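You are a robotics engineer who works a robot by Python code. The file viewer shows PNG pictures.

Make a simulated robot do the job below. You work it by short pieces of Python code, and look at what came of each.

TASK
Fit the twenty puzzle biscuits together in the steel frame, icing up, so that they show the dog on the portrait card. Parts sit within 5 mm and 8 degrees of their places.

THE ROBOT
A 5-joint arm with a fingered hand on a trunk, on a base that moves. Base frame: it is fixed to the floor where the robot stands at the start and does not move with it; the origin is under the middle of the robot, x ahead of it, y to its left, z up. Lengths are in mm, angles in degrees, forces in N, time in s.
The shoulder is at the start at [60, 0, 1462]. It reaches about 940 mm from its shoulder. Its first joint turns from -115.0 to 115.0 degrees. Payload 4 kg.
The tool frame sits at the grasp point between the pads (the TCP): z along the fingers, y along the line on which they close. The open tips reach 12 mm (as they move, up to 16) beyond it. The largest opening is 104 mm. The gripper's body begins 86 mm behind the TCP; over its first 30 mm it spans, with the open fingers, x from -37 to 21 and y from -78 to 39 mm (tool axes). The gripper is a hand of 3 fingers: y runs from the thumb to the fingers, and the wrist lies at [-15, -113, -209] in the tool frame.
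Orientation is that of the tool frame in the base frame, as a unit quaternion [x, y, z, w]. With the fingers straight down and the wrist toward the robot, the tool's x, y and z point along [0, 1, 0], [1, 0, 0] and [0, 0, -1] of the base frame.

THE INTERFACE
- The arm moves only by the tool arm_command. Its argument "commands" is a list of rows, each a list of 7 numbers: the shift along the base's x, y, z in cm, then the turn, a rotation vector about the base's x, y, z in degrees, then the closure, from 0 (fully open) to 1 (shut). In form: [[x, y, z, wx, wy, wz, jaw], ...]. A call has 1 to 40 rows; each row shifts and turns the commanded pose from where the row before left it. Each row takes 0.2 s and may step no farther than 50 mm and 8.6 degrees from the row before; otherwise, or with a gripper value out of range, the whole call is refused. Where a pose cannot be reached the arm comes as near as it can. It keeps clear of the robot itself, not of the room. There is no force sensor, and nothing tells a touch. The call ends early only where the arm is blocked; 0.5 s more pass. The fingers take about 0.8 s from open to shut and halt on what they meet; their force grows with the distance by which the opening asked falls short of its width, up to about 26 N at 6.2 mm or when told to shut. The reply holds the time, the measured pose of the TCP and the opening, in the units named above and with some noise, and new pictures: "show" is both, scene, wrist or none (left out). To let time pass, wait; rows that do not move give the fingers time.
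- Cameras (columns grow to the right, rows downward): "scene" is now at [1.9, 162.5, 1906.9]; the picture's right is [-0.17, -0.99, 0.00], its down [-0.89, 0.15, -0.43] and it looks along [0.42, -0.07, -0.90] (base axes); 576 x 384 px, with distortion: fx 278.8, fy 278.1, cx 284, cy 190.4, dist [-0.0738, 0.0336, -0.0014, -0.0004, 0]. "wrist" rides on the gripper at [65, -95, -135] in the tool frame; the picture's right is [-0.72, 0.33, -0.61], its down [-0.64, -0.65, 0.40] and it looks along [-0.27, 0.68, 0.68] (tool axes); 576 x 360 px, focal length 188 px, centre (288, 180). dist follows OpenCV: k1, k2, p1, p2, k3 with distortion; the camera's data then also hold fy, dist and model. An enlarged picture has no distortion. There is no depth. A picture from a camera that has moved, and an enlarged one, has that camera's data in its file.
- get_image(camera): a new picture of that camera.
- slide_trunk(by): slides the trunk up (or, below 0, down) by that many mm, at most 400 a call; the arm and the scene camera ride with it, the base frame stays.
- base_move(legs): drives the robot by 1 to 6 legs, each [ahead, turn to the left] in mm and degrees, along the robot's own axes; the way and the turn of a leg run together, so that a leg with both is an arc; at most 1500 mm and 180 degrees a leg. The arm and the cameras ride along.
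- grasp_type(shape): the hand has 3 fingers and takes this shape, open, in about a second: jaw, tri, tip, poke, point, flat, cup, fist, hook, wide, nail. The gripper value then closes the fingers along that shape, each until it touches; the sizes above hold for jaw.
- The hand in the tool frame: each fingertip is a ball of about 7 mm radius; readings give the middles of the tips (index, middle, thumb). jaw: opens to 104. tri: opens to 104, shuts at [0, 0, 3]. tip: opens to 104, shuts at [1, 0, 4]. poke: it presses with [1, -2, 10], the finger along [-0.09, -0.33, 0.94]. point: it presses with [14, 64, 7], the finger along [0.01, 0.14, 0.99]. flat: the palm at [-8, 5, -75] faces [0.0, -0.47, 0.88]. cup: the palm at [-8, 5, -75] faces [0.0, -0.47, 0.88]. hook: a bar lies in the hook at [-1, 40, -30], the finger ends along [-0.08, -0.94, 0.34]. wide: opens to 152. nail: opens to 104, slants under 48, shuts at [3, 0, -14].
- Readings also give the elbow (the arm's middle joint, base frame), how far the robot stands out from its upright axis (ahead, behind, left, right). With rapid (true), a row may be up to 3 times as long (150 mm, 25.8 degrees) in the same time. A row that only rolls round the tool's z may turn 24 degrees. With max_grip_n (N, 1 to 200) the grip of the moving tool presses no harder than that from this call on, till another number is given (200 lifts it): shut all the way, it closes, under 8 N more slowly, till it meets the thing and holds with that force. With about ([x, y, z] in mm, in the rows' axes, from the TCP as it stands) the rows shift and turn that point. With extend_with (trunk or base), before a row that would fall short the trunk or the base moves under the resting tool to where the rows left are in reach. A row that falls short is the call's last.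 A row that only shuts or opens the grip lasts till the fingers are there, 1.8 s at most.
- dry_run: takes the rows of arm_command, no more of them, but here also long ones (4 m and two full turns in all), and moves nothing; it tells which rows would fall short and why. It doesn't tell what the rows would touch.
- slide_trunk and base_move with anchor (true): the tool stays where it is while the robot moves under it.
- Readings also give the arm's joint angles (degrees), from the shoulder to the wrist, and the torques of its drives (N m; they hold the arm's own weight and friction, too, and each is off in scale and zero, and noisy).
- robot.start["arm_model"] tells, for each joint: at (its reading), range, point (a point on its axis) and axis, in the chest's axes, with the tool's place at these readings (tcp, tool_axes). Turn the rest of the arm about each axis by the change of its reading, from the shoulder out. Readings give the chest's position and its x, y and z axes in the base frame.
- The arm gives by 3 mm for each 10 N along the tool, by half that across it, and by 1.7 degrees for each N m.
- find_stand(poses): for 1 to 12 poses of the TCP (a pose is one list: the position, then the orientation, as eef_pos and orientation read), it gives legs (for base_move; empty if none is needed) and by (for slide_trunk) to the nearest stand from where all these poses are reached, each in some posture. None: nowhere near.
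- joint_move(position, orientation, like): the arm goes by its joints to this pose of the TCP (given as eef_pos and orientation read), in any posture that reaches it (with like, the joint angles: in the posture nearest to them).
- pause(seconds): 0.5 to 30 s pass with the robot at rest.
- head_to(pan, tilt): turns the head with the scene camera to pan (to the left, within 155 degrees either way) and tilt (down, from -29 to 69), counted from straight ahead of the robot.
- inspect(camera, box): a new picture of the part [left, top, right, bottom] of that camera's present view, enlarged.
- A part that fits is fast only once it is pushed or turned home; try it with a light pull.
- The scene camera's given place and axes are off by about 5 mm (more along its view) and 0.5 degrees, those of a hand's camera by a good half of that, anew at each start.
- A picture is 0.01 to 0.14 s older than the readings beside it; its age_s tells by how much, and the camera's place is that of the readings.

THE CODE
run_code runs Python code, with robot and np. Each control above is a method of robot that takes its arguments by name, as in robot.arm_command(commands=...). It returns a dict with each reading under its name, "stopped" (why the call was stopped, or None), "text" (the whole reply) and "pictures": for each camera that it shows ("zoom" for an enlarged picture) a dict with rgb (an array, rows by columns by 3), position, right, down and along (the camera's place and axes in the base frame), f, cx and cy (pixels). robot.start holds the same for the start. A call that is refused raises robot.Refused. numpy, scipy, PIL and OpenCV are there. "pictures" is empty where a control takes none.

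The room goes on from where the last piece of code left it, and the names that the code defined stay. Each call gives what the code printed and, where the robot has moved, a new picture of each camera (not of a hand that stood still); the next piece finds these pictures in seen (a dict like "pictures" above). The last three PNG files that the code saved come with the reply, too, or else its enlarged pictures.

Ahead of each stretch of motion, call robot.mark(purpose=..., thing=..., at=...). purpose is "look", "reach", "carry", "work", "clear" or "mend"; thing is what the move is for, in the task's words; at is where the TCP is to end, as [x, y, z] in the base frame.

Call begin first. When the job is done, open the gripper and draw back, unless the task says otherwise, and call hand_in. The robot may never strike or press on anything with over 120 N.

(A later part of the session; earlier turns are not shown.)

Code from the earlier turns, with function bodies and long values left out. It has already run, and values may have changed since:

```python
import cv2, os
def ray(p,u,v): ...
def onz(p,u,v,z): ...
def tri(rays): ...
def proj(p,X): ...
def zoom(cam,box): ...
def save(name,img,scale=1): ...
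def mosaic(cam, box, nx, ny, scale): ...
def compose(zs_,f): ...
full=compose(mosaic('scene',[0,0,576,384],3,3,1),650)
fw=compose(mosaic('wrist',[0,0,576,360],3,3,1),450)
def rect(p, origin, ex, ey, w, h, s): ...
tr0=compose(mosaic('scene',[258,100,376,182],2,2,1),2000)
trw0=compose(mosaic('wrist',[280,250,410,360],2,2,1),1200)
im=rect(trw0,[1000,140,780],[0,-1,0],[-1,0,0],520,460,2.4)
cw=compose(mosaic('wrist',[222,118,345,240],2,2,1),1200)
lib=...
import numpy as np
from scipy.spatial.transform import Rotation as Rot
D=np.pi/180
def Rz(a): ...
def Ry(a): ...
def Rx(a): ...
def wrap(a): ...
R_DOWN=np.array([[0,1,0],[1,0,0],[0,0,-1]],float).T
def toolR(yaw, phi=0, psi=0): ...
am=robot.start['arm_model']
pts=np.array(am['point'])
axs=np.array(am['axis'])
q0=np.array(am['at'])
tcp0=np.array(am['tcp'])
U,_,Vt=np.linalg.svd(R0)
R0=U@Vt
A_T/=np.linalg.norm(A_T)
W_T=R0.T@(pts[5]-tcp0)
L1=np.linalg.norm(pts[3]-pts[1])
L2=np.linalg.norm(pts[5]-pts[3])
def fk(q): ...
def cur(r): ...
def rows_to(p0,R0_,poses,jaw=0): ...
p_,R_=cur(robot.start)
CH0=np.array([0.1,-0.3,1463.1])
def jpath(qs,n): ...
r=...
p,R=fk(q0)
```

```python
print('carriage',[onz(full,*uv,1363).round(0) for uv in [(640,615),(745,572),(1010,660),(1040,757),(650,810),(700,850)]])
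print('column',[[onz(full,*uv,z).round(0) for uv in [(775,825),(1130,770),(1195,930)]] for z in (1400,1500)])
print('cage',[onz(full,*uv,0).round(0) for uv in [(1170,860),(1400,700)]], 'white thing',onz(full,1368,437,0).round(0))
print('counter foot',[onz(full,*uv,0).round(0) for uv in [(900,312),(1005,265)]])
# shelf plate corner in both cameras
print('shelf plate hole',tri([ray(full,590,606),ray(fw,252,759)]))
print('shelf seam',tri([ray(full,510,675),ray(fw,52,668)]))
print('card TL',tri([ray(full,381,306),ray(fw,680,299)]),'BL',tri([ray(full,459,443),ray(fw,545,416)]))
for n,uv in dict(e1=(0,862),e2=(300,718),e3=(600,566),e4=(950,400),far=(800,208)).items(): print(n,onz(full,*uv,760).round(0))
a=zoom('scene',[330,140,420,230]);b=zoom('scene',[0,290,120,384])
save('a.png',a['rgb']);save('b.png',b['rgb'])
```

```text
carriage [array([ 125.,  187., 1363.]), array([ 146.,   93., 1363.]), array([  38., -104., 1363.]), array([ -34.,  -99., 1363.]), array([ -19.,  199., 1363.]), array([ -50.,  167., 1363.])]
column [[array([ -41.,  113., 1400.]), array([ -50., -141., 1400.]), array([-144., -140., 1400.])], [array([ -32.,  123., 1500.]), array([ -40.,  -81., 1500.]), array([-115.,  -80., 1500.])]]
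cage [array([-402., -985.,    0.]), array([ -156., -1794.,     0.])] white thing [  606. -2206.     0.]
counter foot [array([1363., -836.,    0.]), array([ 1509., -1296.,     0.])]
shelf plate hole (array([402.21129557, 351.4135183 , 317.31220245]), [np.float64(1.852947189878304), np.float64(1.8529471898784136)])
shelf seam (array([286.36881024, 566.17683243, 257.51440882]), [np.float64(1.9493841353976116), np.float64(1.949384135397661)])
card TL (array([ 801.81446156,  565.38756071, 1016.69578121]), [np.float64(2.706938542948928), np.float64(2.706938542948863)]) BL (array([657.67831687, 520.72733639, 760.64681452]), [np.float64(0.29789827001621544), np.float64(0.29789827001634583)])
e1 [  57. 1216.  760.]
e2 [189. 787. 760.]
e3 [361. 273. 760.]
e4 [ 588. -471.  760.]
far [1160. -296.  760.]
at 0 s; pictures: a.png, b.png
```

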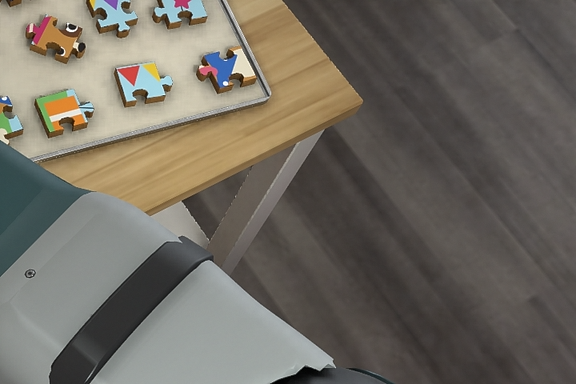

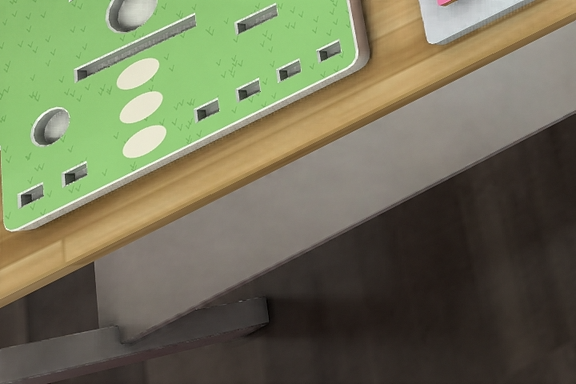

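```python
lib2=r'''
_,RH=fk(np.zeros(7))          # tool axes at all-zero joints
TN=17.5;TD=419.0
nT=np.array([np.cos(TN*D),np.sin(TN*D),0]);uT=np.array([-np.sin(TN*D),np.cos(TN*D),0])
def uv(p): p=np.array([p[0],p[1],0.]);return np.array([p@uT,p@nT-TD])
def xy(u,v): return (u*uT+(v+TD)*nT)[:2]
class St: pass
st=St()
def upd(r):
    st.r=r;st.p,st.R=cur(r);st.ch=np.array(r['chest position'],float);ax=np.array(r['chest axes'],float)
    st.head=np.degrees(np.arctan2(ax[0,1],ax[0,0]));st.sh=st.ch+60*ax[0];st.q=np.array(r['joint angles']);st.gap=r['finger_gap'];st.tips=np.array(r['fingertips'])
    return r
def Rplane(th,j7): return Ry(th)@Rz(j7)@RH
def pose5(P,th,j7,sh=None):
    sh=st.sh if sh is None else sh
    Rp=Rplane(th,j7);o=Rp@(-W_T);d=np.array(P[:2])-sh[:2]
    az=np.degrees(np.arctan2(d[1],d[0])-np.arcsin(o[1]/np.linalg.norm(d)))
    return Rz(az)@Rp,az
def thj7(R):
    a=R@A_T;th=np.degrees(np.arccos(np.clip(a[2],-1,1)));az=np.degrees(np.arctan2(a[1],a[0]))
    return th,az
def decomp(R,P,sh=None):
    # pitch and roll of the arm that give R's tilt; flipped if the roll axis points back at the shoulder
    sh=st.sh if sh is None else sh
    th,az=thj7(R);w=np.array(P)+R@W_T-sh;azw=np.degrees(np.arctan2(w[1],w[0]))
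    if abs(wrap(az-azw))>90: th=360-th;az=wrap(az+180)
    M=(Rz(az)@Ry(th)).T@R@RH.T
    return th,np.degrees(np.arctan2(M[1,0],M[0,0])),wrap(az-azw)
def ik(P,R,sh=None,head=None):
    sh=st.sh if sh is None else sh;head=st.head if head is None else head
    th,j7,e=decomp(R,P,sh);w=np.array(P)+R@W_T-sh;r=np.hypot(w[0],w[1]);d=np.linalg.norm(w)
    c=np.clip((L1*L1+d*d-L2*L2)/(2*L1*d),-1,1);j2=np.degrees(np.arctan2(r,w[2])-np.arccos(c))
    j4=180-np.degrees(np.arccos(np.clip((L1*L1+L2*L2-d*d)/(2*L1*L2),-1,1)))
    return dict(j1=round(wrap(head-np.degrees(np.arctan2(w[1],w[0]))),1),j2=round(j2,1),j4=round(j4,1),j6=round(th-j2-j4,1),j7=round(j7,1),d=round(d),err=round(e,1))
def ease(n):
    s=np.arange(1,n+1)/n
    return s*s*(3-2*s)
def send(poses,jaws,**kw):
    jaws=np.broadcast_to(jaws,(len(poses),))
    for i in range(0,len(poses),40):
        rows=rows_to(st.cp,st.cR,poses[i:i+40])
        for r_,j in zip(rows,jaws[i:i+40]): r_[6]=float(j)
        r=robot.arm_command(commands=rows,**kw);upd(r)
        st.cp,st.cR=poses[i:i+40][-1];st.jaw=float(jaws[i:i+40][-1])
        if r['stopped']:
            print('STOPPED',r['stopped']);st.cp,st.cR=st.p.copy(),st.R.copy();raise RuntimeError('stopped')
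    return r
'''
exec(lib2)
upd(robot.start);st.cp,st.cR=st.p.copy(),st.R.copy();st.jaw=0
print(decomp(st.R,st.p),ik(st.p,st.R),st.q)
th0,j70,_=decomp(st.R,st.p)
Rg=toolR(-98);Pg=st.sh+np.array([600*np.cos(-98*D),600*np.sin(-98*D),-160])
thg,j7g,e=decomp(Rg,Pg);print(thg,j7g,e,ik(Pg,pose5(Pg,thg,j7g)[0]))
d0=st.p-st.sh;a0=np.degrees(np.arctan2(d0[1],d0[0]));r0=np.hypot(*d0[:2])
poses=[]
for s in ease(38):
    a=a0+(-98-a0)*s;rr=r0+(600-r0)*s;P=st.sh+np.array([rr*np.cos(a*D),rr*np.sin(a*D),d0[2]+(-160-d0[2])*s])
    poses.append((P,pose5(P,th0+(thg-th0)*s,j70+(j7g-j70)*s)[0]))
rows=np.array(rows_to(st.cp,st.cR,poses));print(np.linalg.norm(rows[:,:3],axis=1).max(),np.linalg.norm(rows[:,3:6],axis=1).max())
print([ik(*poses[i]) for i in (5,10,20)])
t=robot.dry_run(commands=rows.tolist())['text'];print(t)
if t.startswith('every') and np.linalg.norm(rows[:,:3],axis=1).max()<5:
    robot.mark(purpose='reach',thing='puzzle biscuits on the tray',at=[float(x) for x in Pg-np.array([0,0,400])])
    r=send(poses,0.);print(r['text']);print(st.p-st.cp)
    r=upd(robot.slide_trunk(by=-400));print(r['text']);st.cp,st.cR=st.p.copy(),st.R.copy()
```

```text
(np.float64(115.27567046791421), np.float64(2.5020927368599306), np.float64(-0.49785416520722947)) {'j1': np.float64(-36.4), 'j2': np.float64(99.2), 'j4': np.float64(125.0), 'j6': np.float64(-108.9), 'j7': np.float64(2.5), 'd': 323, 'err': np.float64(-0.5)} [ -36.    92.9    0.   137.4    0.  -115.2    2.5]
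143.00484471813837 0.0072139509504808635 1.7778918225345706 {'j1': np.float64(99.4), 'j2': np.float64(37.4), 'j4': np.float64(91.1), 'j6': np.float64(14.5), 'j7': np.float64(-0.0), 'd': 489, 'err': np.float64(-0.0)}
4.722412867094781 5.4022312706973
[{'j1': np.float64(-27.1), 'j2': np.float64(91.7), 'j4': np.float64(127.9), 'j6': np.float64(-102.5), 'j7': np.float64(2.3), 'd': 307, 'err': np.float64(-0.0)}, {'j1': np.float64(-8.8), 'j2': np.float64(76.1), 'j4': np.float64(131.5), 'j6': np.float64(-86.7), 'j7': np.float64(2.0), 'd': 287, 'err': np.float64(-0.0)}, {'j1': np.float64(42.1), 'j2': np.float64(42.9), 'j4': np.float64(123.8), 'j6': np.float64(-35.4), 'j7': np.float64(1.1), 'd': 329, 'err': np.float64(-0.0)}]
every row is in reach
fingertips at the last pose, as now bent (base frame): [[-27.0, -653.0, 1300.0], [-44.0, -651.0, 1299.0], [-14.0, -536.0, 1301.0]]
time: 8.1
eef_pos: [-24.5, -595.3, 1304.6]
orientation: [0.997, -0.082, -0.001, 0.002]
finger_gap: 103.9
shape: jaw
fingertips: [[6.0, 57.8, 3.6], [-11.6, 58.5, 4.7], [0.4, -58.6, 2.7]]
joint angles: [99.5, 31.0, 0.0, 103.4, 0.0, 8.3, -0.1]
joint torques: [-0.26, -16.77, -0.01, -7.04, -0.03, -0.55, -0.07]
elbow: [25.6, -202.9, 1734.5]
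joints allow a turn about the tool's z of: [0.0, 0.0]
trunk travel left (down, up): [-975.0, 15.0]
robot x, y, heading: [-2.8, -1.1, -0.1]
stands out: [286.0, 286.0, 326.0, 670.0]
chest position: [0.2, -0.6, 1463.1]
chest axes: [[1.0, 0.0, -0.0001], [0.0, 1.0, 0.0], [0.0001, 0.0, 1.0]]
head pan, tilt: [-9.8, 64.6]
[-1.09613942 -0.83915876  1.5       ]
time: 13.6
eef_pos: [-25.1, -594.9, 902.6]
orientation: [0.997, -0.082, 0.0, -0.002]
finger_gap: 103.9
shape: jaw
fingertips: [[6.0, 57.8, 3.6], [-11.6, 58.5, 4.7], [0.4, -58.6, 2.7]]
joint angles: [99.5, 31.1, 0.0, 103.0, 0.0, 9.0, -0.1]
joint torques: [-0.9, -15.71, -0.17, -6.82, 0.0, -0.72, 0.02]
elbow: [24.3, -204.8, 1333.1]
trunk travel left (down, up): [-575.0, 415.0]
robot x, y, heading: [-2.8, -1.1, -0.1]
stands out: [286.0, 286.0, 326.0, 670.0]
chest position: [0.1, 1.2, 1062.4]
chest axes: [[1.0, 0.0, 0.0001], [0.0, 1.0, 0.0], [-0.0001, 0.0, 1.0]]
head pan, tilt: [-9.8, 64.6]
at 14 s; pictures: scene, wrist
```

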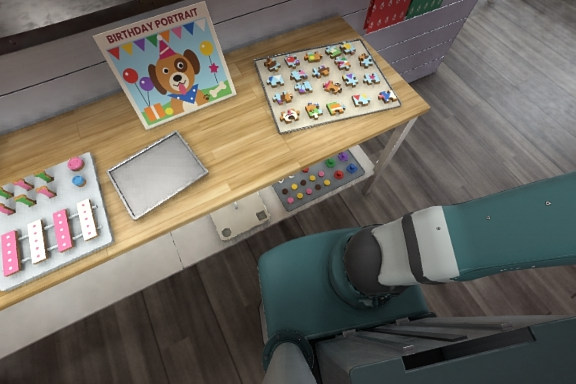

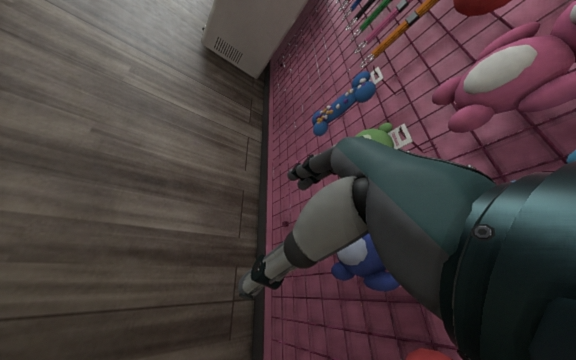

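```python
tr1=compose(mosaic('scene',[250,30,405,138],3,2,1),2000)
fr1=compose(mosaic('scene',[102,126,212,224],2,2,1),2000)
cd1=compose(mosaic('scene',[90,0,240,132],2,3,1),1800)
save('a.png',rect(tr1,[1000,140,775],[0,-1,0],[-1,0,0],520,460,2.4))
save('b.png',cd1['rgb'])
z=zoom('scene',[230,250,330,384]);save('c.png',z['rgb'],1.5)
print({k:v for k,v in tr1.items() if k!='rgb'})
```

```text
{'position': array([   1.7,  162.2, 1507.2]), 'right': array([-1.696e-01, -9.855e-01, -1.000e-04]), 'down': array([-0.8902,  0.1532, -0.4291]), 'along': array([ 0.4229, -0.0727, -0.9033]), 'f': 2000, 'cx': 399.0165086055497, 'cy': 1209.5794114142739}
at 14 s; pictures: a.png, b.png, c.png
```

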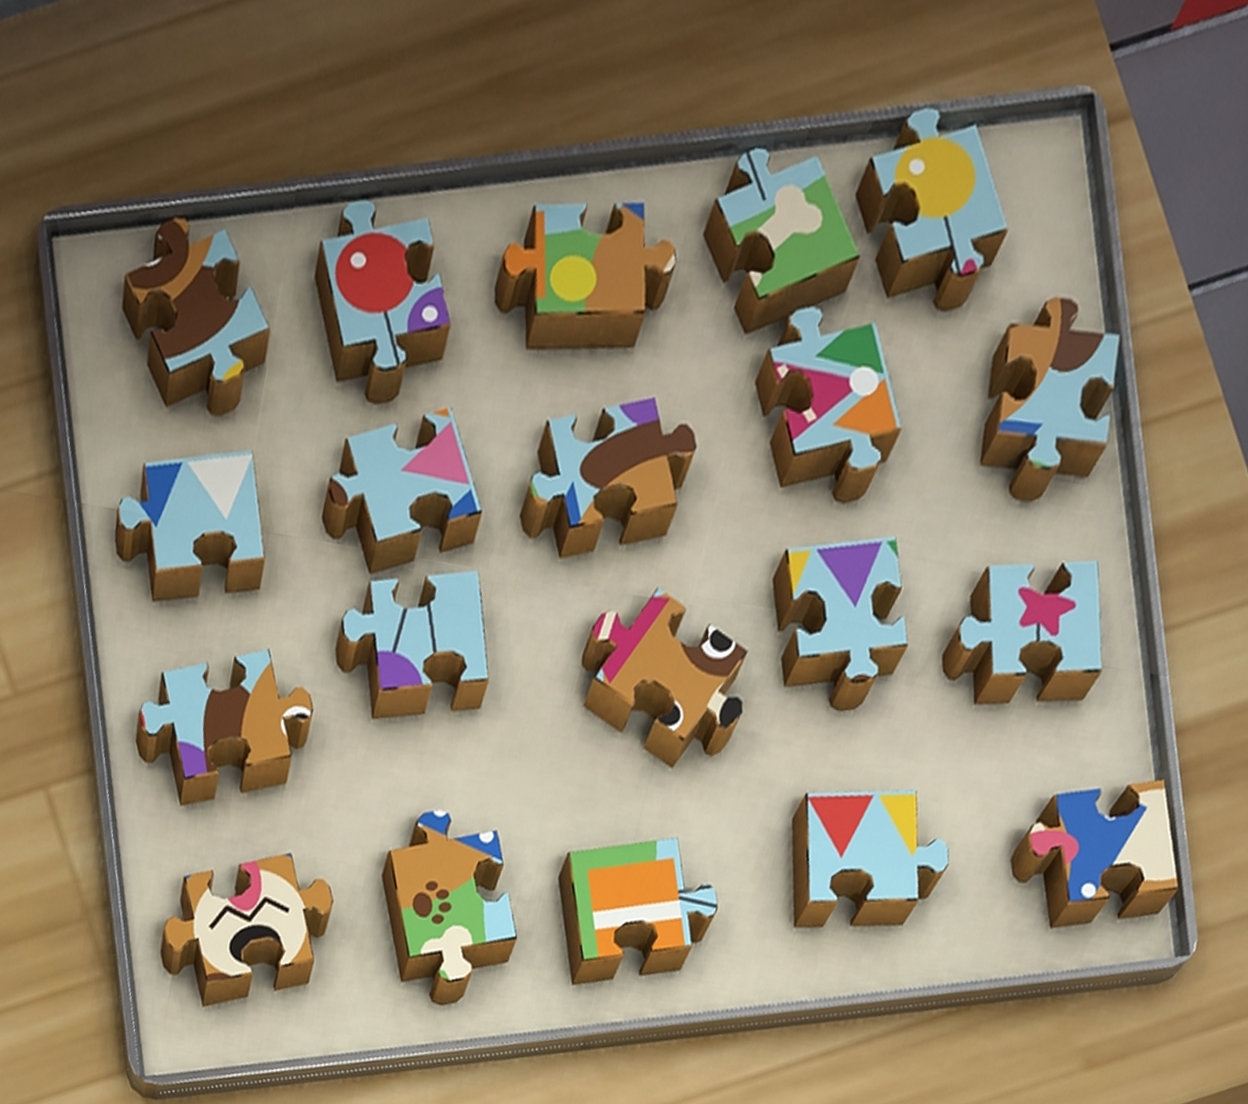

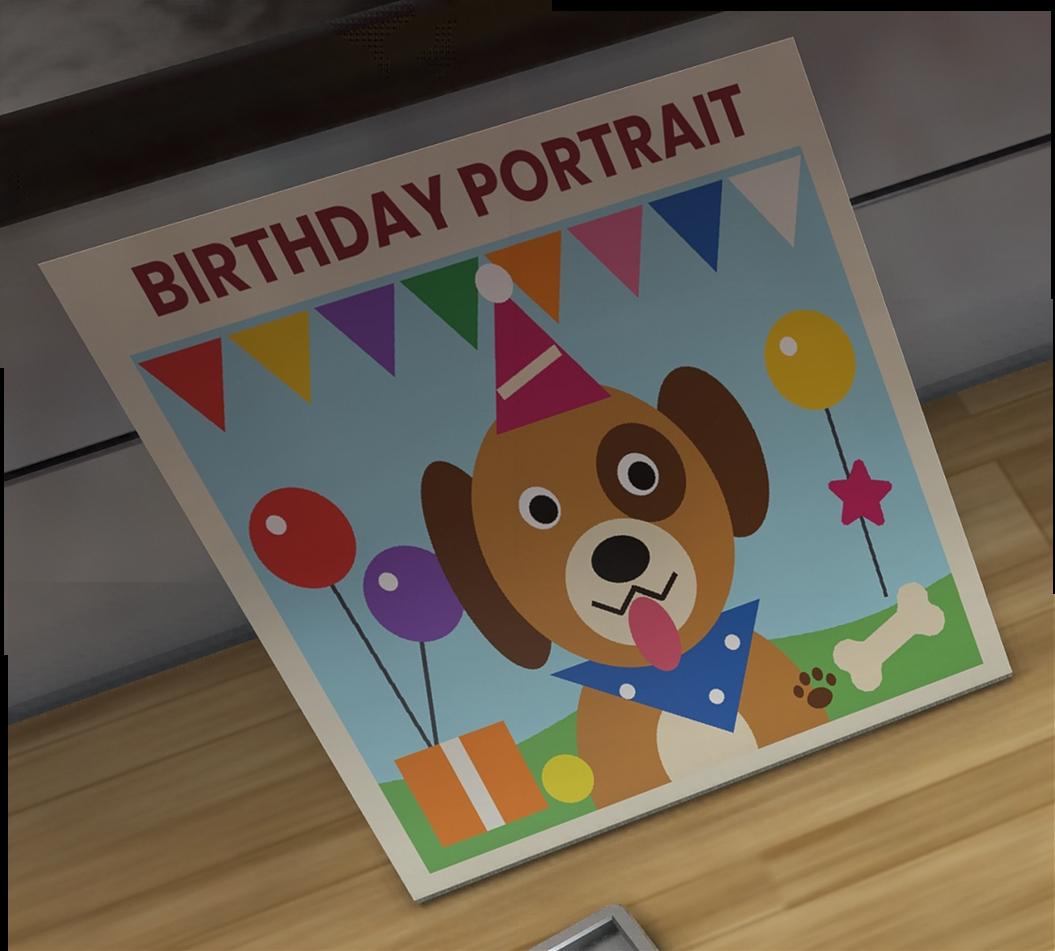

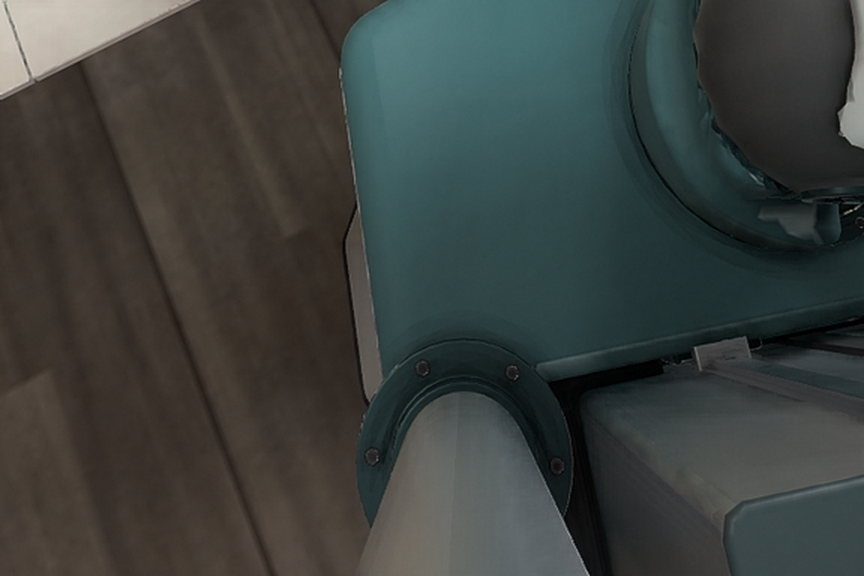

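```python
for zz in (50,150,250,350):
    print(zz,[onz(z,*(np.array(q)/1.5),zz).round(0)[:2] for q in [(356,205),(343,240),(360,385),(367,403),(341,60)]])
im=z['rgb'].copy()
for zz,col in ((100,(255,0,0)),(300,(0,255,0))):
    c=np.array([[286*np.cos(a),286*np.sin(a),zz] for a in np.linspace(0,np.pi,60)]);cv2.polylines(im,[proj(z,c).astype(np.int32)],False,col,1)
    c=np.array([[286,0,zz],[286,286,zz],[-100,286,zz]]);cv2.polylines(im,[proj(z,c).astype(np.int32)],False,col,1)
save('c.png',im,1.5)
def r2w(i,j,zz,o=(1000,140),s=2.4): return np.array([o[0]-j/s,o[1]-i/s,zz])
for a0,a1,aw in [((365,257),(358,260),(354,301)),((437,312),(429,314),(424,355)),((872,379),(863,380),(846,425)),((925,164),(916,166),(900,215)),((494,834),(486,836),(475,867))]:
    rs=[]
    for p,a,zz in ((tr0,a0,780),(tr1,a1,775),(trw0,aw,780)):
        o=np.array(p['position']);d=r2w(*a,zz)-o;rs.append((o,d/np.linalg.norm(d)))
    print(tri(rs[:2])[0].round(1),tri(rs)[0].round(1),np.round(tri(rs)[1],1))
save('a.png',rect(fr1,[660,680,770],[0,-1,0],[-1,0,0],400,360,3))
```

```text
50 [array([117., 254.]), array([ 81., 275.]), array([-70., 275.]), array([-89., 270.]), array([288., 250.])]
150 [array([109., 248.]), array([ 76., 267.]), array([-65., 268.]), array([-83., 263.]), array([269., 244.])]
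250 [array([101., 242.]), array([ 70., 259.]), array([-60., 260.]), array([-77., 255.]), array([249., 238.])]
350 [array([ 93., 235.]), array([ 65., 251.]), array([-55., 252.]), array([-70., 248.]), array([229., 232.])]
[907.7 -13.6 761.6] [901.8 -12.7 767.9] [1.3 1.9 0.6]
[884.1 -43.8 762.1] [878.8 -42.9 767.8] [1.4 2.1 0.7]
[ 856.6 -228.2  761.4] [ 851.9 -226.5  766.6] [1.4 2.3 0.9]
[ 947.9 -250.8  761.1] [ 941.8 -248.8  767.1] [1.2 2.5 1.3]
[664.5 -68.5 760.1] [660.5 -66.9 765.9] [1.7 1.6 0.5]
at 14 s; pictures: c.png, a.png
```

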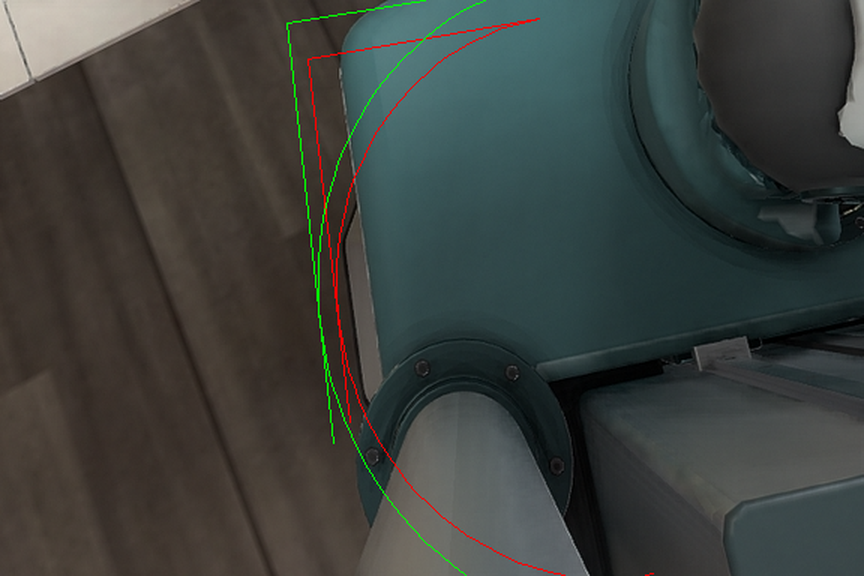

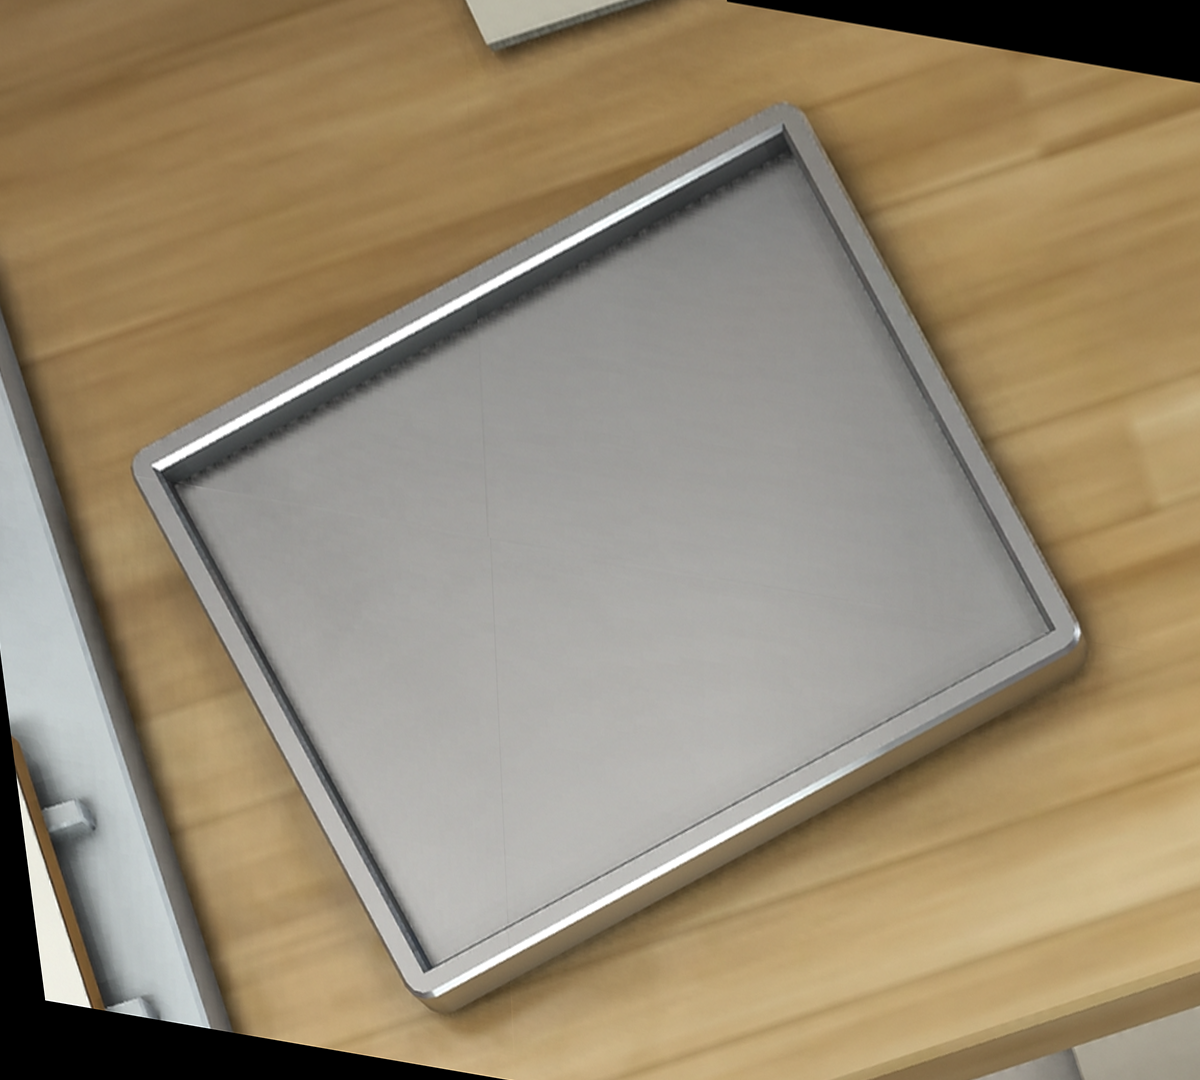

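```python
ZT0=766.
def w_from_tr1(i,j):
    o=np.array(tr1['position']);d=r2w(i,j,775)-o;return o+d*(ZT0-o[2])/d[2]
# name: (row,col): (centre px in the rectified picture, heading of 'up')
init={(1,3):((198,298),-68.5),(1,0):((383,285),11),(3,1):((589,258),0),(3,4):((785,226),22),(1,4):((938,192),15),
(0,4):((204,510),6),(0,3):((415,478),-73),(2,1):((610,461),-75),(0,2):((834,385),-74),(2,3):((1055,383),-8),
(1,1):((225,712),10),(2,0):((430,630),-174),(1,2):((672,663),54),(0,1):((847,596),5),(2,4):((1045,617),1),
(2,2):((251,917),-167),(3,3):((450,894),-78),(3,0):((631,899),-83),(0,0):((863,846),0),(3,2):((1113,842),95)}
PZ={k:np.array([*w_from_tr1(*v[0])[:2],v[1]]) for k,v in init.items()}
def pview(p,c,yaw,z,half=42,s=8):
    up=Rz(yaw)@np.array([1,0,0.]);rt=Rz(yaw-90)@np.array([1,0,0.])
    o=np.array([c[0],c[1],z])-half*rt+half*up
    return rect(p,o,rt,-up,2*half,2*half,s)
rows_=[np.hstack([pview(tr1,PZ[(r,c)],PZ[(r,c)][2],ZT0,40,3.4) for c in range(5)]) for r in range(4)]
save('a.png',np.vstack(rows_))
def grid(im,half,s,step=5):
    im=im.copy()
    for g in np.arange(-half//step*step+step,half,step):
        k=int(round((g+half)*s));col=(255,0,0) if g==0 else (0,0,0)
        im[k,::4]=col;im[::4,k]=col
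    return im
save('b.png',np.hstack([grid(pview(tr1,PZ[k],PZ[k][2],ZT0,40,9),40,9) for k in ((0,0),(0,4))]))
```

```text
at 14 s; pictures: a.png, b.png
```

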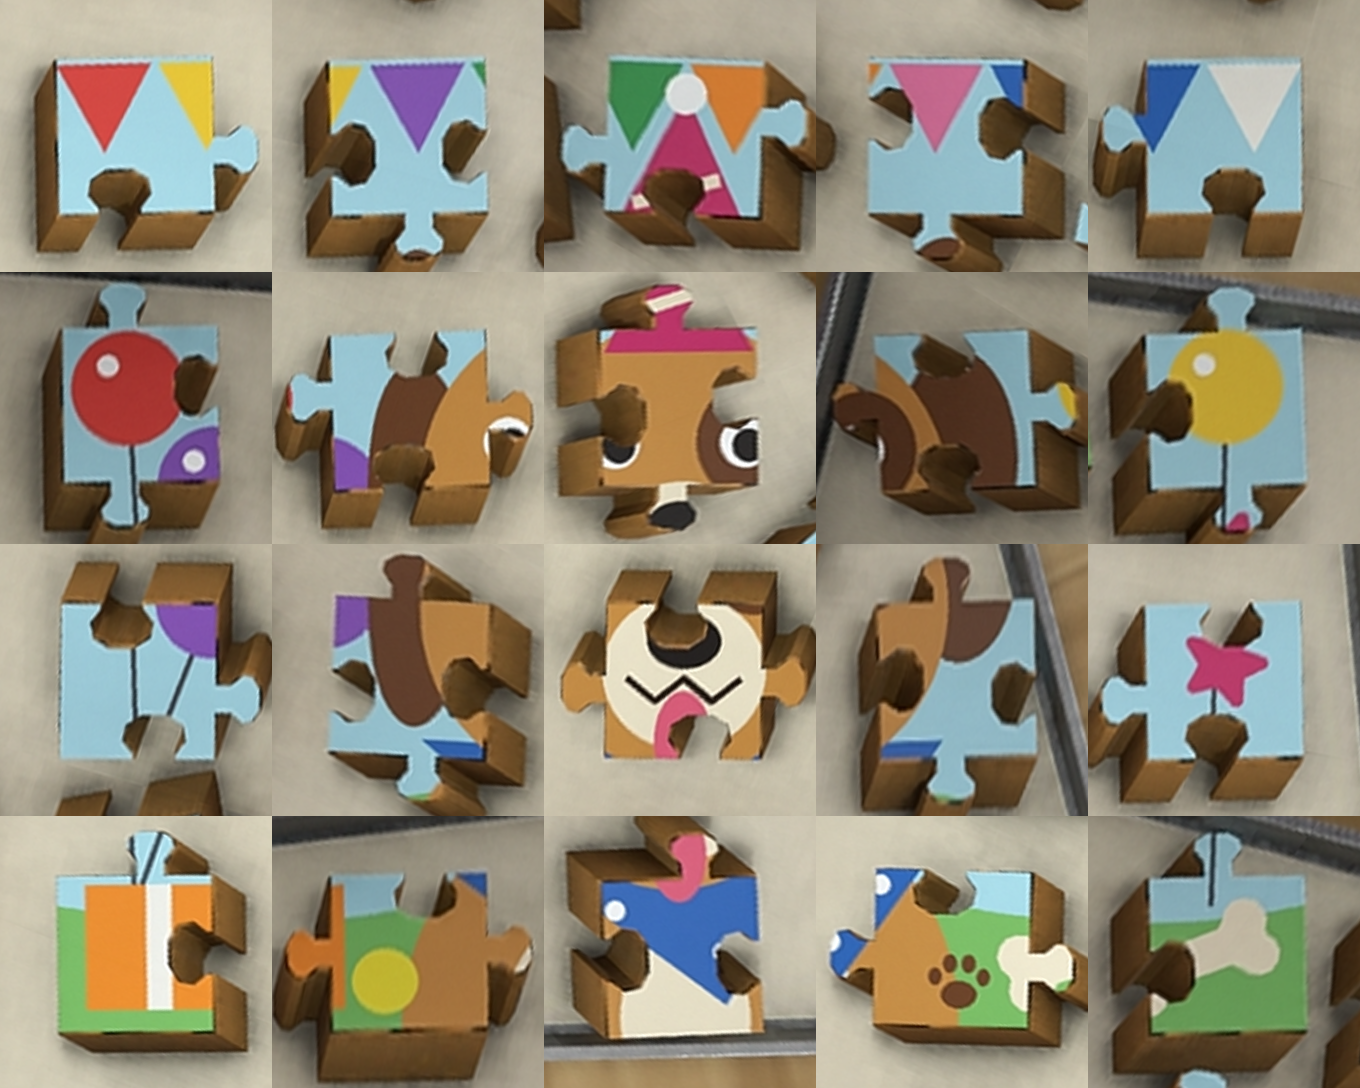

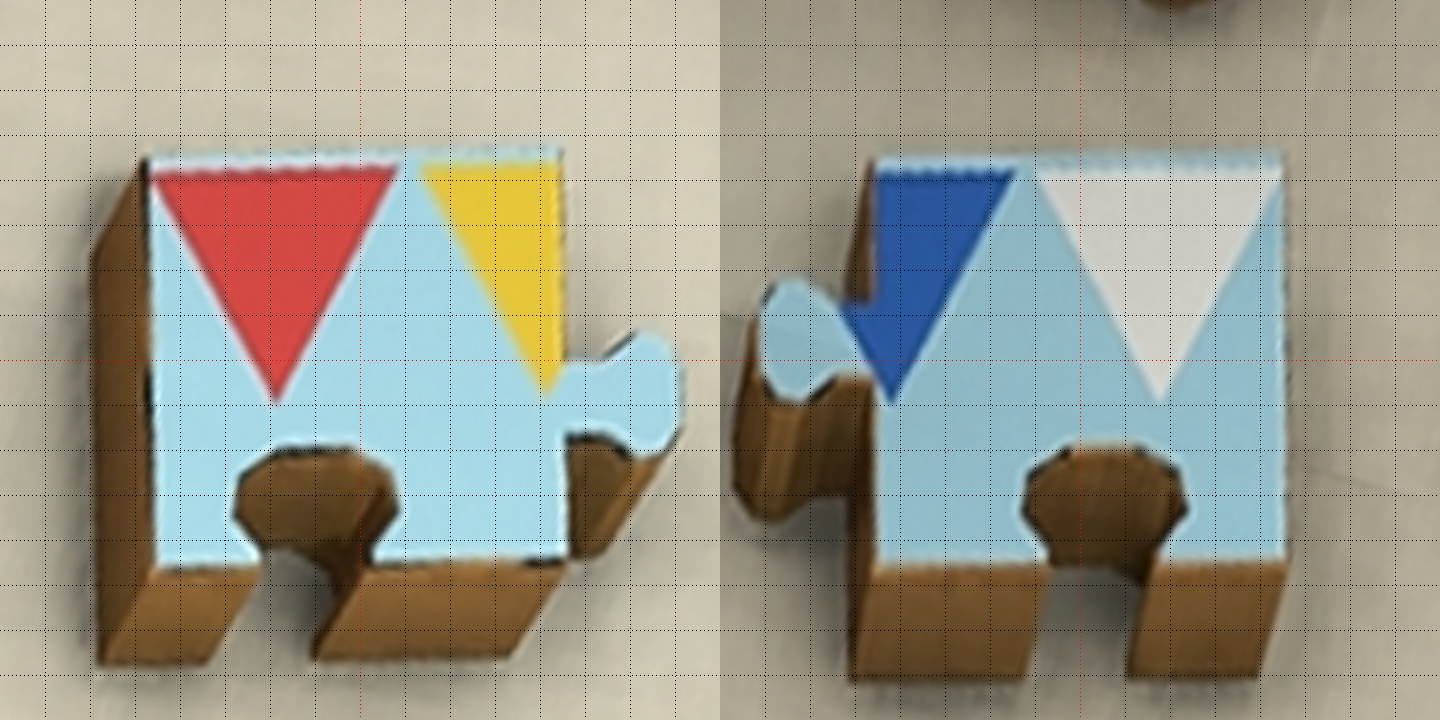

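```python
print('card BR',onz(cd1,1011,675,752),uv(onz(cd1,1011,675,752)),uv(onz(cd1,415,901,752)))
print('edge',[uv(onz(fr1,*proj(fr1,r2w(i,j,770,(660,680),3))[0],750)).round(0) for i,j in [(900,1062),(1195,968)]])
robot.mark(purpose='reach',thing='puzzle biscuit for the top left corner',at=[655.,-229.,860.])
r=upd(robot.grasp_type(shape='tip'));print(st.tips,st.gap)
r=upd(robot.base_move(legs=[[0,131.5]]));print(r['text'])
st.cp,st.cR=st.p.copy(),st.R.copy()
```

```text
card BR [763.03313007 206.12408054 752.        ] [-32.86445786 370.70033656] [303.08636349 368.98023732]
edge [array([274.,  -3.]), array([168.,  -3.])]
[[  0.3  58.1   2.2]
 [ -9.1  -3.  -41.4]
 [  0.4 -58.6   2.7]] 97.8
time: 20.5
eef_pos: [439.4, 400.4, 903.3]
orientation: [0.459, 0.889, -0.002, 0.0]
finger_gap: 97.8
shape: tip
fingertips: [[0.3, 58.1, 2.2], [-9.0, -3.9, -47.2], [0.4, -60.5, 2.5]]
joint angles: [99.5, 31.1, 0.0, 103.1, 0.0, 9.0, -0.1]
joint torques: [-0.48, -15.98, -0.13, -6.8, 0.01, -0.61, 0.02]
elbow: [126.1, 162.7, 1334.8]
trunk travel left (down, up): [-576.0, 414.0]
robot x, y, heading: [2.9, -3.9, 135.0]
stands out: [286.0, 286.0, 326.0, 662.0]
chest position: [0.2, 1.2, 1062.4]
chest axes: [[-0.7045, 0.7097, 0.0], [-0.7097, -0.7045, 0.0001], [0.0001, 0.0001, 1.0]]
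head pan, tilt: [-9.8, 64.6]
at 21 s; pictures: scene, wrist
```

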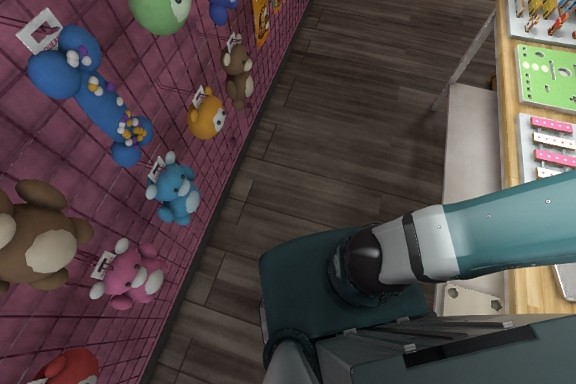

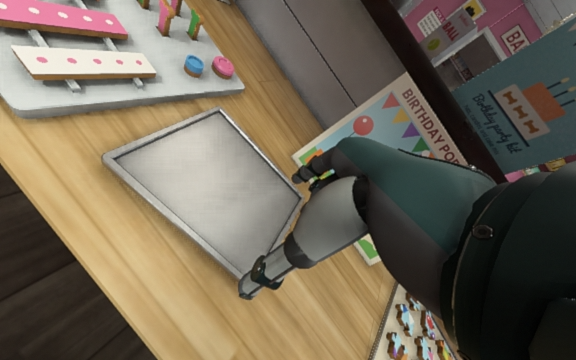

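```python
def wcam_nom(p,R):
    return p+R@np.array([65,-95,-135.])
r=robot.get_image(camera='wrist');print(r.keys());w=r['pictures']['wrist'];print({k:v for k,v in w.items() if k!='rgb'})
print(st.R.T@(w['position']-st.p),st.R.T@w['right'],st.R.T@w['down'],st.R.T@w['along'])
w0=robot.start['pictures']['wrist'];p0_,R0_=cur(robot.start)
print(R0_.T@(w0['position']-p0_),R0_.T@w0['right'],R0_.T@w0['down'],R0_.T@w0['along'])
for i in range(4):
    z_=robot.inspect(camera='wrist',box=[200,150,296,210]);print(z_.keys() if i==0 else '',z_['pictures']['zoom']['position'],z_['pictures']['zoom']['along'])
fw1=compose(mosaic('wrist',[96,100,330,305],3,3,1),1100);fw1['tool']=(st.p.copy(),st.R.copy())
im=fw1['rgb'].copy()
for t in st.tips:
    X=st.p+st.R@t;c=proj(fw1,X)[0];rad=7*fw1['f']/((X-fw1['position'])@fw1['along']);cv2.circle(im,tuple(int(v) for v in c),int(rad),(255,0,0),1)
save('a.png',im)
```

```text
dict_keys(['stopped', 'text', 'taken', 'pictures'])
{'position': array([ 325. ,  398.9, 1037.4]), 'right': array([ 0.6842, -0.3962,  0.6122]), 'down': array([-0.1617, -0.9011, -0.4025]), 'along': array([ 0.7111,  0.1763, -0.6806]), 'f': 187.9, 'cx': 288.0, 'cy': 180.0, 'age_s': 0.029}
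[  64.7757486   -94.61320152 -133.88377233] [-0.72033138  0.32622004 -0.61204256] [-0.64027797 -0.6521863   0.40599446] [-0.2667881   0.68425182  0.678664  ]
[  63.0302885   -96.73194607 -135.15222285] [-0.7194291   0.32830629 -0.61209811] [-0.64191547 -0.65070044  0.40548643] [-0.26534874  0.68468169  0.67887755]
dict_keys(['stopped', 'text', '6.00 times; it has an f, cx and cy of its own', 'pictures']) [ 325.   398.9 1037.4] [ 0.7111  0.1763 -0.6806]
 [ 325.   398.9 1037.4] [ 0.7111  0.1763 -0.6806]
 [ 325.   398.9 1037.4] [ 0.7111  0.1763 -0.6806]
 [ 325.   398.9 1037.4] [ 0.7111  0.1763 -0.6806]
at 24 s; pictures: a.png
```

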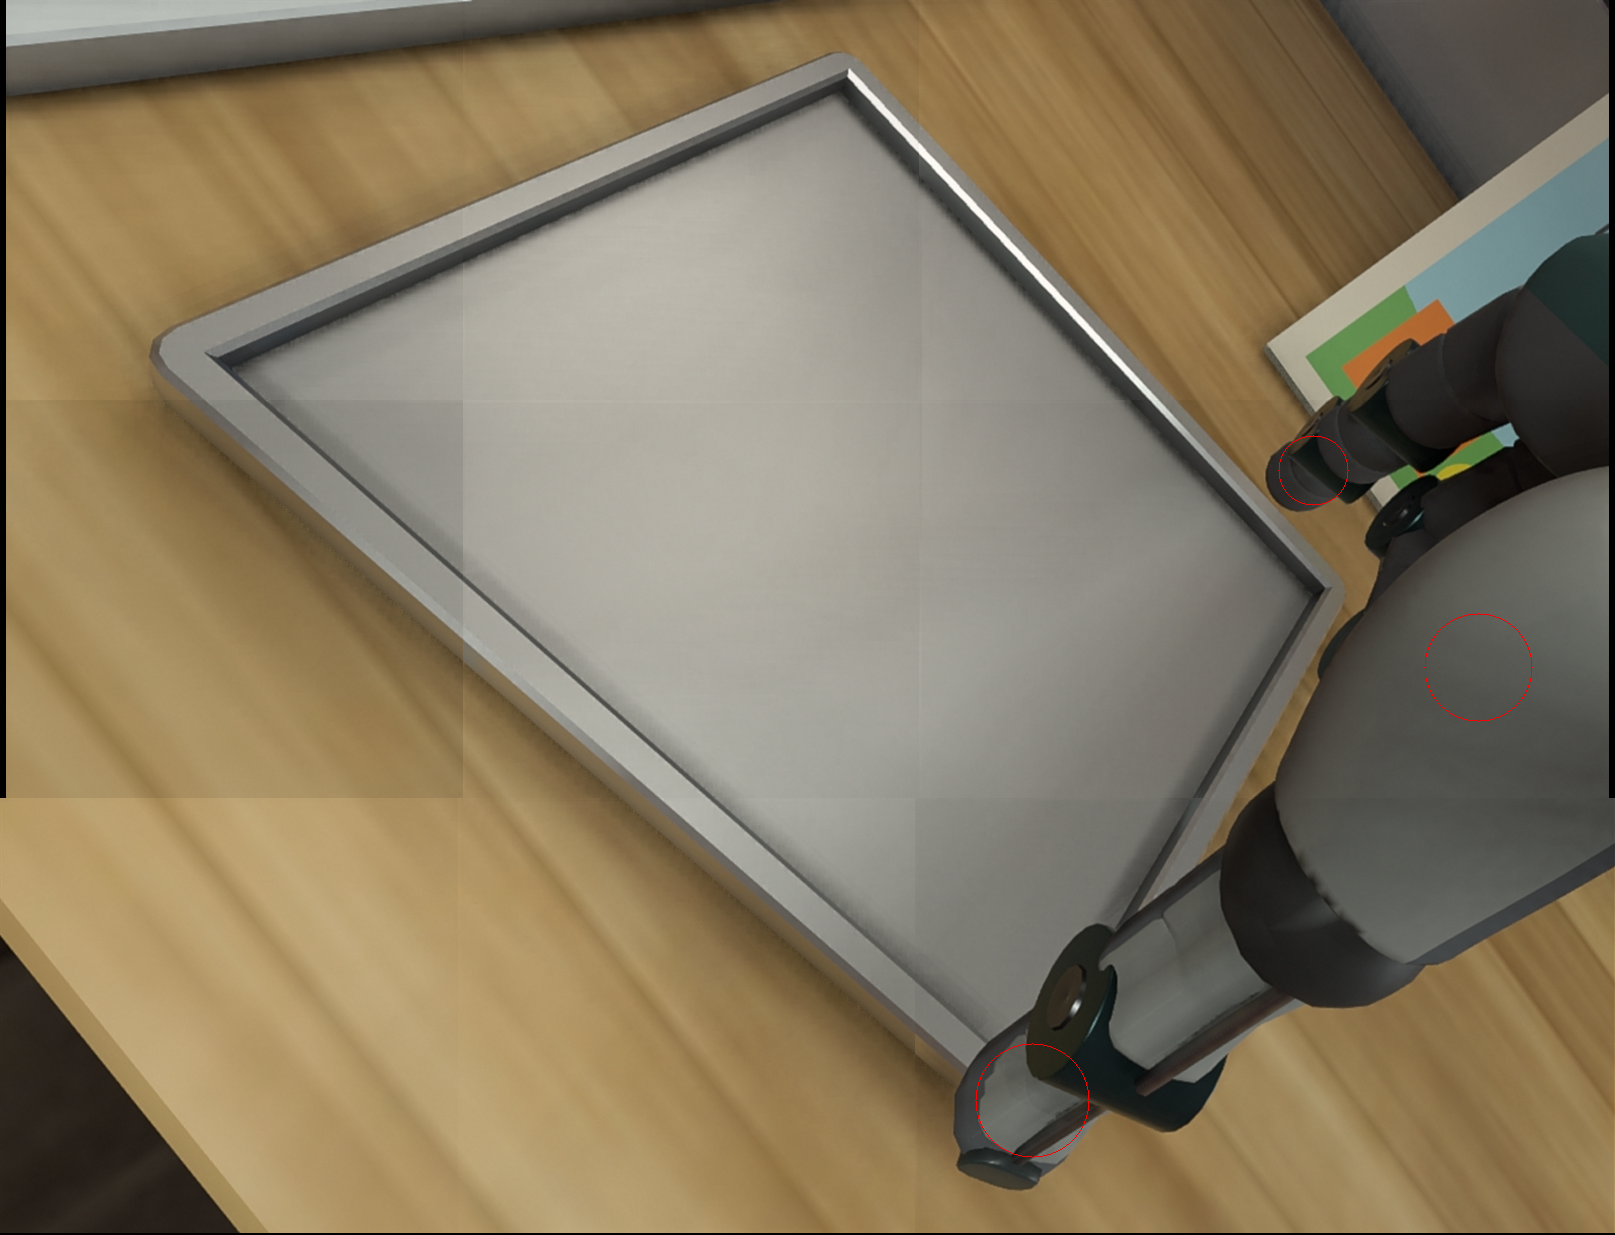

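```python
lib3=r'''
from scipy import ndimage as ndi
HW=22.9;PITCH=48.0;TH=13.0
TAB=np.array([(0,4.1),(4.2,4.1),(7.8,6.9),(10.3,6.6),(12.2,4.6),(13.1,1.5)])
BLK=np.array([(0,6.3),(0.9,6.3),(5.0,9.1),(9.3,8.7),(11.9,5.9),(13.1,1.9)])
OV=np.zeros((4,4))   # joint between (r,c) and (r,c+1): offset upward
OH=np.zeros((3,5))   # joint between (r,c) and (r+1,c): offset to the right
def sides(k):
    r,c=k;odd=(r+c)%2
    return dict(b=None if r==3 else ('T' if odd else 'B',OH[r,c]),r=None if c==4 else ('B' if odd else 'T',OV[r,c]),
                t=None if r==0 else ('T' if odd else 'B',OH[r-1,c]),l=None if c==0 else ('B' if odd else 'T',OV[r,c-1]))
def outline(k):
    S=sides(k);out=[]
    for nm,n,t,sg in (('b',(0,-1),(1,0),1),('r',(1,0),(0,1),1),('t',(0,1),(-1,0),-1),('l',(-1,0),(0,-1),-1)):
        n=np.array(n,float);t=np.array(t,float);out.append(HW*n-HW*t)
        if S[nm]:
            ty,o=S[nm];Q=TAB if ty=='T' else BLK*[-1,1]
            for s,w in Q: out.append((HW+s)*n+(sg*o-w)*t)
            for s,w in Q[::-1]: out.append((HW+s)*n+(sg*o+w)*t)
    return np.array(out)
def samples(poly,step=1.0,marg=0.5):
    P=[];T=[]
    for a,b in zip(poly,np.roll(poly,-1,0)):
        L=np.linalg.norm(b-a)
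        if L<1.5: continue
        n=max(1,int((L-2*marg)/step));s=marg+(np.arange(n)+.5)*(L-2*marg)/n
        P+=[a+(b-a)*x/L for x in s];T+=[(b-a)/L]*n
    return np.array(P),np.array(T)
def T_of(x,y,z,up):
    T=np.eye(4);T[:3,:3]=Rz(up-90);T[:3,3]=(x,y,z);return T
def up_of(T): return np.degrees(np.arctan2(T[1,1],T[0,1]))
def tf(T,P):
    P=np.atleast_2d(P)
    if P.shape[1]==2: P=np.c_[P,np.zeros(len(P))]
    return P@T[:3,:3].T+T[:3,3]
def mkT(p,R):
    T=np.eye(4);T[:3,:3]=R;T[:3,3]=p;return T
def prep(p,sig=1.0):
    key='_g%g'%sig
    if key not in p:
        im=np.log(p['rgb'].astype(np.float32)+12)
        im=cv2.GaussianBlur(im,(0,0),sig)
        p[key]=(cv2.Sobel(im,cv2.CV_32F,1,0,ksize=3)/8,cv2.Sobel(im,cv2.CV_32F,0,1,ksize=3)/8,im)
    return p[key]
def samp(a,uvs):
    sh=uvs.shape[:-1];m=uvs.reshape(-1,2).astype(np.float32);n=len(m);W=1000;m=np.vstack([m,np.zeros(((-n)%W,2),np.float32)]).reshape(-1,W,2)
    return cv2.remap(a,m[...,0],m[...,1],cv2.INTER_LINEAR).reshape(-1,a.shape[2] if a.ndim==3 else 1)[:n].reshape(*sh,-1)
def edge_strength(p,uvs,nrm,sig):
    gx,gy,_=prep(p,sig);a=samp(gx,uvs);b=samp(gy,uvs)
    gn=a*nrm[...,0:1]+b*nrm[...,1:2];gt=-a*nrm[...,1:2]+b*nrm[...,0:1]
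    return np.maximum(np.linalg.norm(gn,axis=-1)-0.7*np.linalg.norm(gt,axis=-1),0)
def img_normals(p,X,Tn):
    a=proj(p,X);d=proj(p,X+0.5*Tn)-a;d/=np.linalg.norm(d,axis=1,keepdims=True)+1e-9
    return a,np.c_[d[:,1],-d[:,0]]
def pxmm(p,X): return p['f']/((np.array(X)-p['position'])@p['along'])
'''
exec(lib3)
OV[:]=[[-3.4,-3.5,4.2,2.6],[2.8,-3.4,3.6,0],[-5.5,-1.5,0,-5],[0,0,0,-4.5]]
OH[:]=[[-5,3.2,-4,-2.4,2.7],[-4.5,-2.2,-3,-2,3.5],[4.5,3,3.5,-2.5,-2.5]]
def score(p,T,P,Tn,sig,cap=0.06):
    X=tf(T,P);a,n=img_normals(p,X,np.c_[Tn,np.zeros(len(Tn))]@T[:3,:3].T)
    return np.minimum(edge_strength(p,a,n,sig)*sig,cap*2).mean()
from scipy.optimize import minimize
def fit_coarse(p,k,x,z,rng=(2,2,3),sig=2.0):
    P,Tn=samples(outline(k),1.5);best=(-1,None)
    for dx in np.linspace(-rng[0],rng[0],5):
        for dy in np.linspace(-rng[1],rng[1],5):
            for da in np.linspace(-rng[2],rng[2],3):
                y=x+np.array([dx,dy,da]);s=score(p,T_of(y[0],y[1],z,y[2]),P,Tn,sig)
                if s>best[0]: best=(s,y)
    y=best[1]
    r=minimize(lambda y:-score(p,T_of(y[0],y[1],z,y[2]),P,Tn,1.3),y,method='Nelder-Mead',options=dict(initial_simplex=np.vstack([y,y+np.diag([.5,.5,1])]),xatol=.03,fatol=1e-5))
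    return r.x
for it in range(2):
    for k in PZ: PZ[k]=fit_coarse(tr1,k,PZ[k],ZT0,(1.5,1.5,2))
    for O,dk in ((OV,(0,1)),(OH,(1,0))):
        for r_ in range(O.shape[0]):
            for c_ in range(O.shape[1]):
                ks=[(r_,c_),(r_+dk[0],c_+dk[1])];vals=O[r_,c_]+np.arange(-2.5,2.51,.125);sc_=[]
                for v_ in vals:
                    O[r_,c_]=v_;sc_.append(sum(score(tr1,T_of(*PZ[k][:2],ZT0,PZ[k][2]),*samples(outline(k),.7),1.3) for k in ks))
                O[r_,c_]=vals[np.argmax(ndi.gaussian_filter1d(sc_,1.5))]
print(OV.round(1));print(OH.round(1))
def pv_ov(p,k,x,z,half,s):
    im=pview(p,x,x[2],z,half,s);o=outline(k);q=np.c_[(o[:,0]+half)*s,(half-o[:,1])*s]
    cv2.polylines(im,[(q*16).astype(np.int32)],True,(255,0,0),1,cv2.LINE_AA,4);return im
save('a.png',np.vstack([np.hstack([pv_ov(tr1,(r,c),PZ[(r,c)],ZT0,40,3.7) for c in range(5)]) for r in range(4)]))
for k in sorted(PZ): print(k,PZ[k].round(1),uv(PZ[k]).round(0))
```

```text
[[-4.2 -4.   6.1  3. ]
 [ 4.  -2.3  3.1 -0.1]
 [-5.2 -1.9  0.2 -4.9]
 [-0.2  0.5 -0.5 -5.5]]
[[-5.1  2.  -2.6 -3.4  2.2]
 [-4.9 -2.2 -2.5 -2.5  2.1]
 [ 4.4  4.6  5.1 -2.4 -2.6]]
(0, 0) [ 654.9 -223.9    0.9] [-410.  138.]
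(0, 1) [ 760.3 -217.8    6.9] [-436.  241.]
(0, 2) [ 848.  -211.6  -75.4] [-457.  326.]
(0, 3) [812.1 -33.5 -71.9] [-276.  345.]
(0, 4) [796.7  53.6   7.2] [-188.  357.]
(1, 0) [893.8 -22.9  11.9] [-291.  427.]
(1, 1) [711.8  44.   11.4] [-172.  273.]
(1, 2) [ 732.6 -143.3   54.6] [-357.  237.]
(1, 3) [885.2  56.5 -65.3] [-212.  442.]
(1, 4) [ 931.1 -256.7   18.1] [-525.  392.]
(2, 0) [ 746.6  -41.  -174.2] [-264.  281.]
(2, 1) [ 817.6 -118.4  -77.9] [-359.  325.]
(2, 2) [ 625.8   35.  -167.6] [-155.  188.]
(2, 3) [ 851.  -306.9   -6. ] [-549.  300.]
(2, 4) [ 751.9 -300.7    2.6] [-513.  208.]
(3, 0) [ 633.4 -125.9  -82.3] [-311.  147.]
(3, 1) [ 9.037e+02 -1.093e+02  4.000e-01] [-376.  410.]
(3, 2) [ 657.8 -331.8   96.8] [-514.  109.]
(3, 3) [635.3 -50.6 -77.8] [-239.  172.]
(3, 4) [ 917.  -192.6   23. ] [-459.  398.]
at 24 s; pictures: a.png
```

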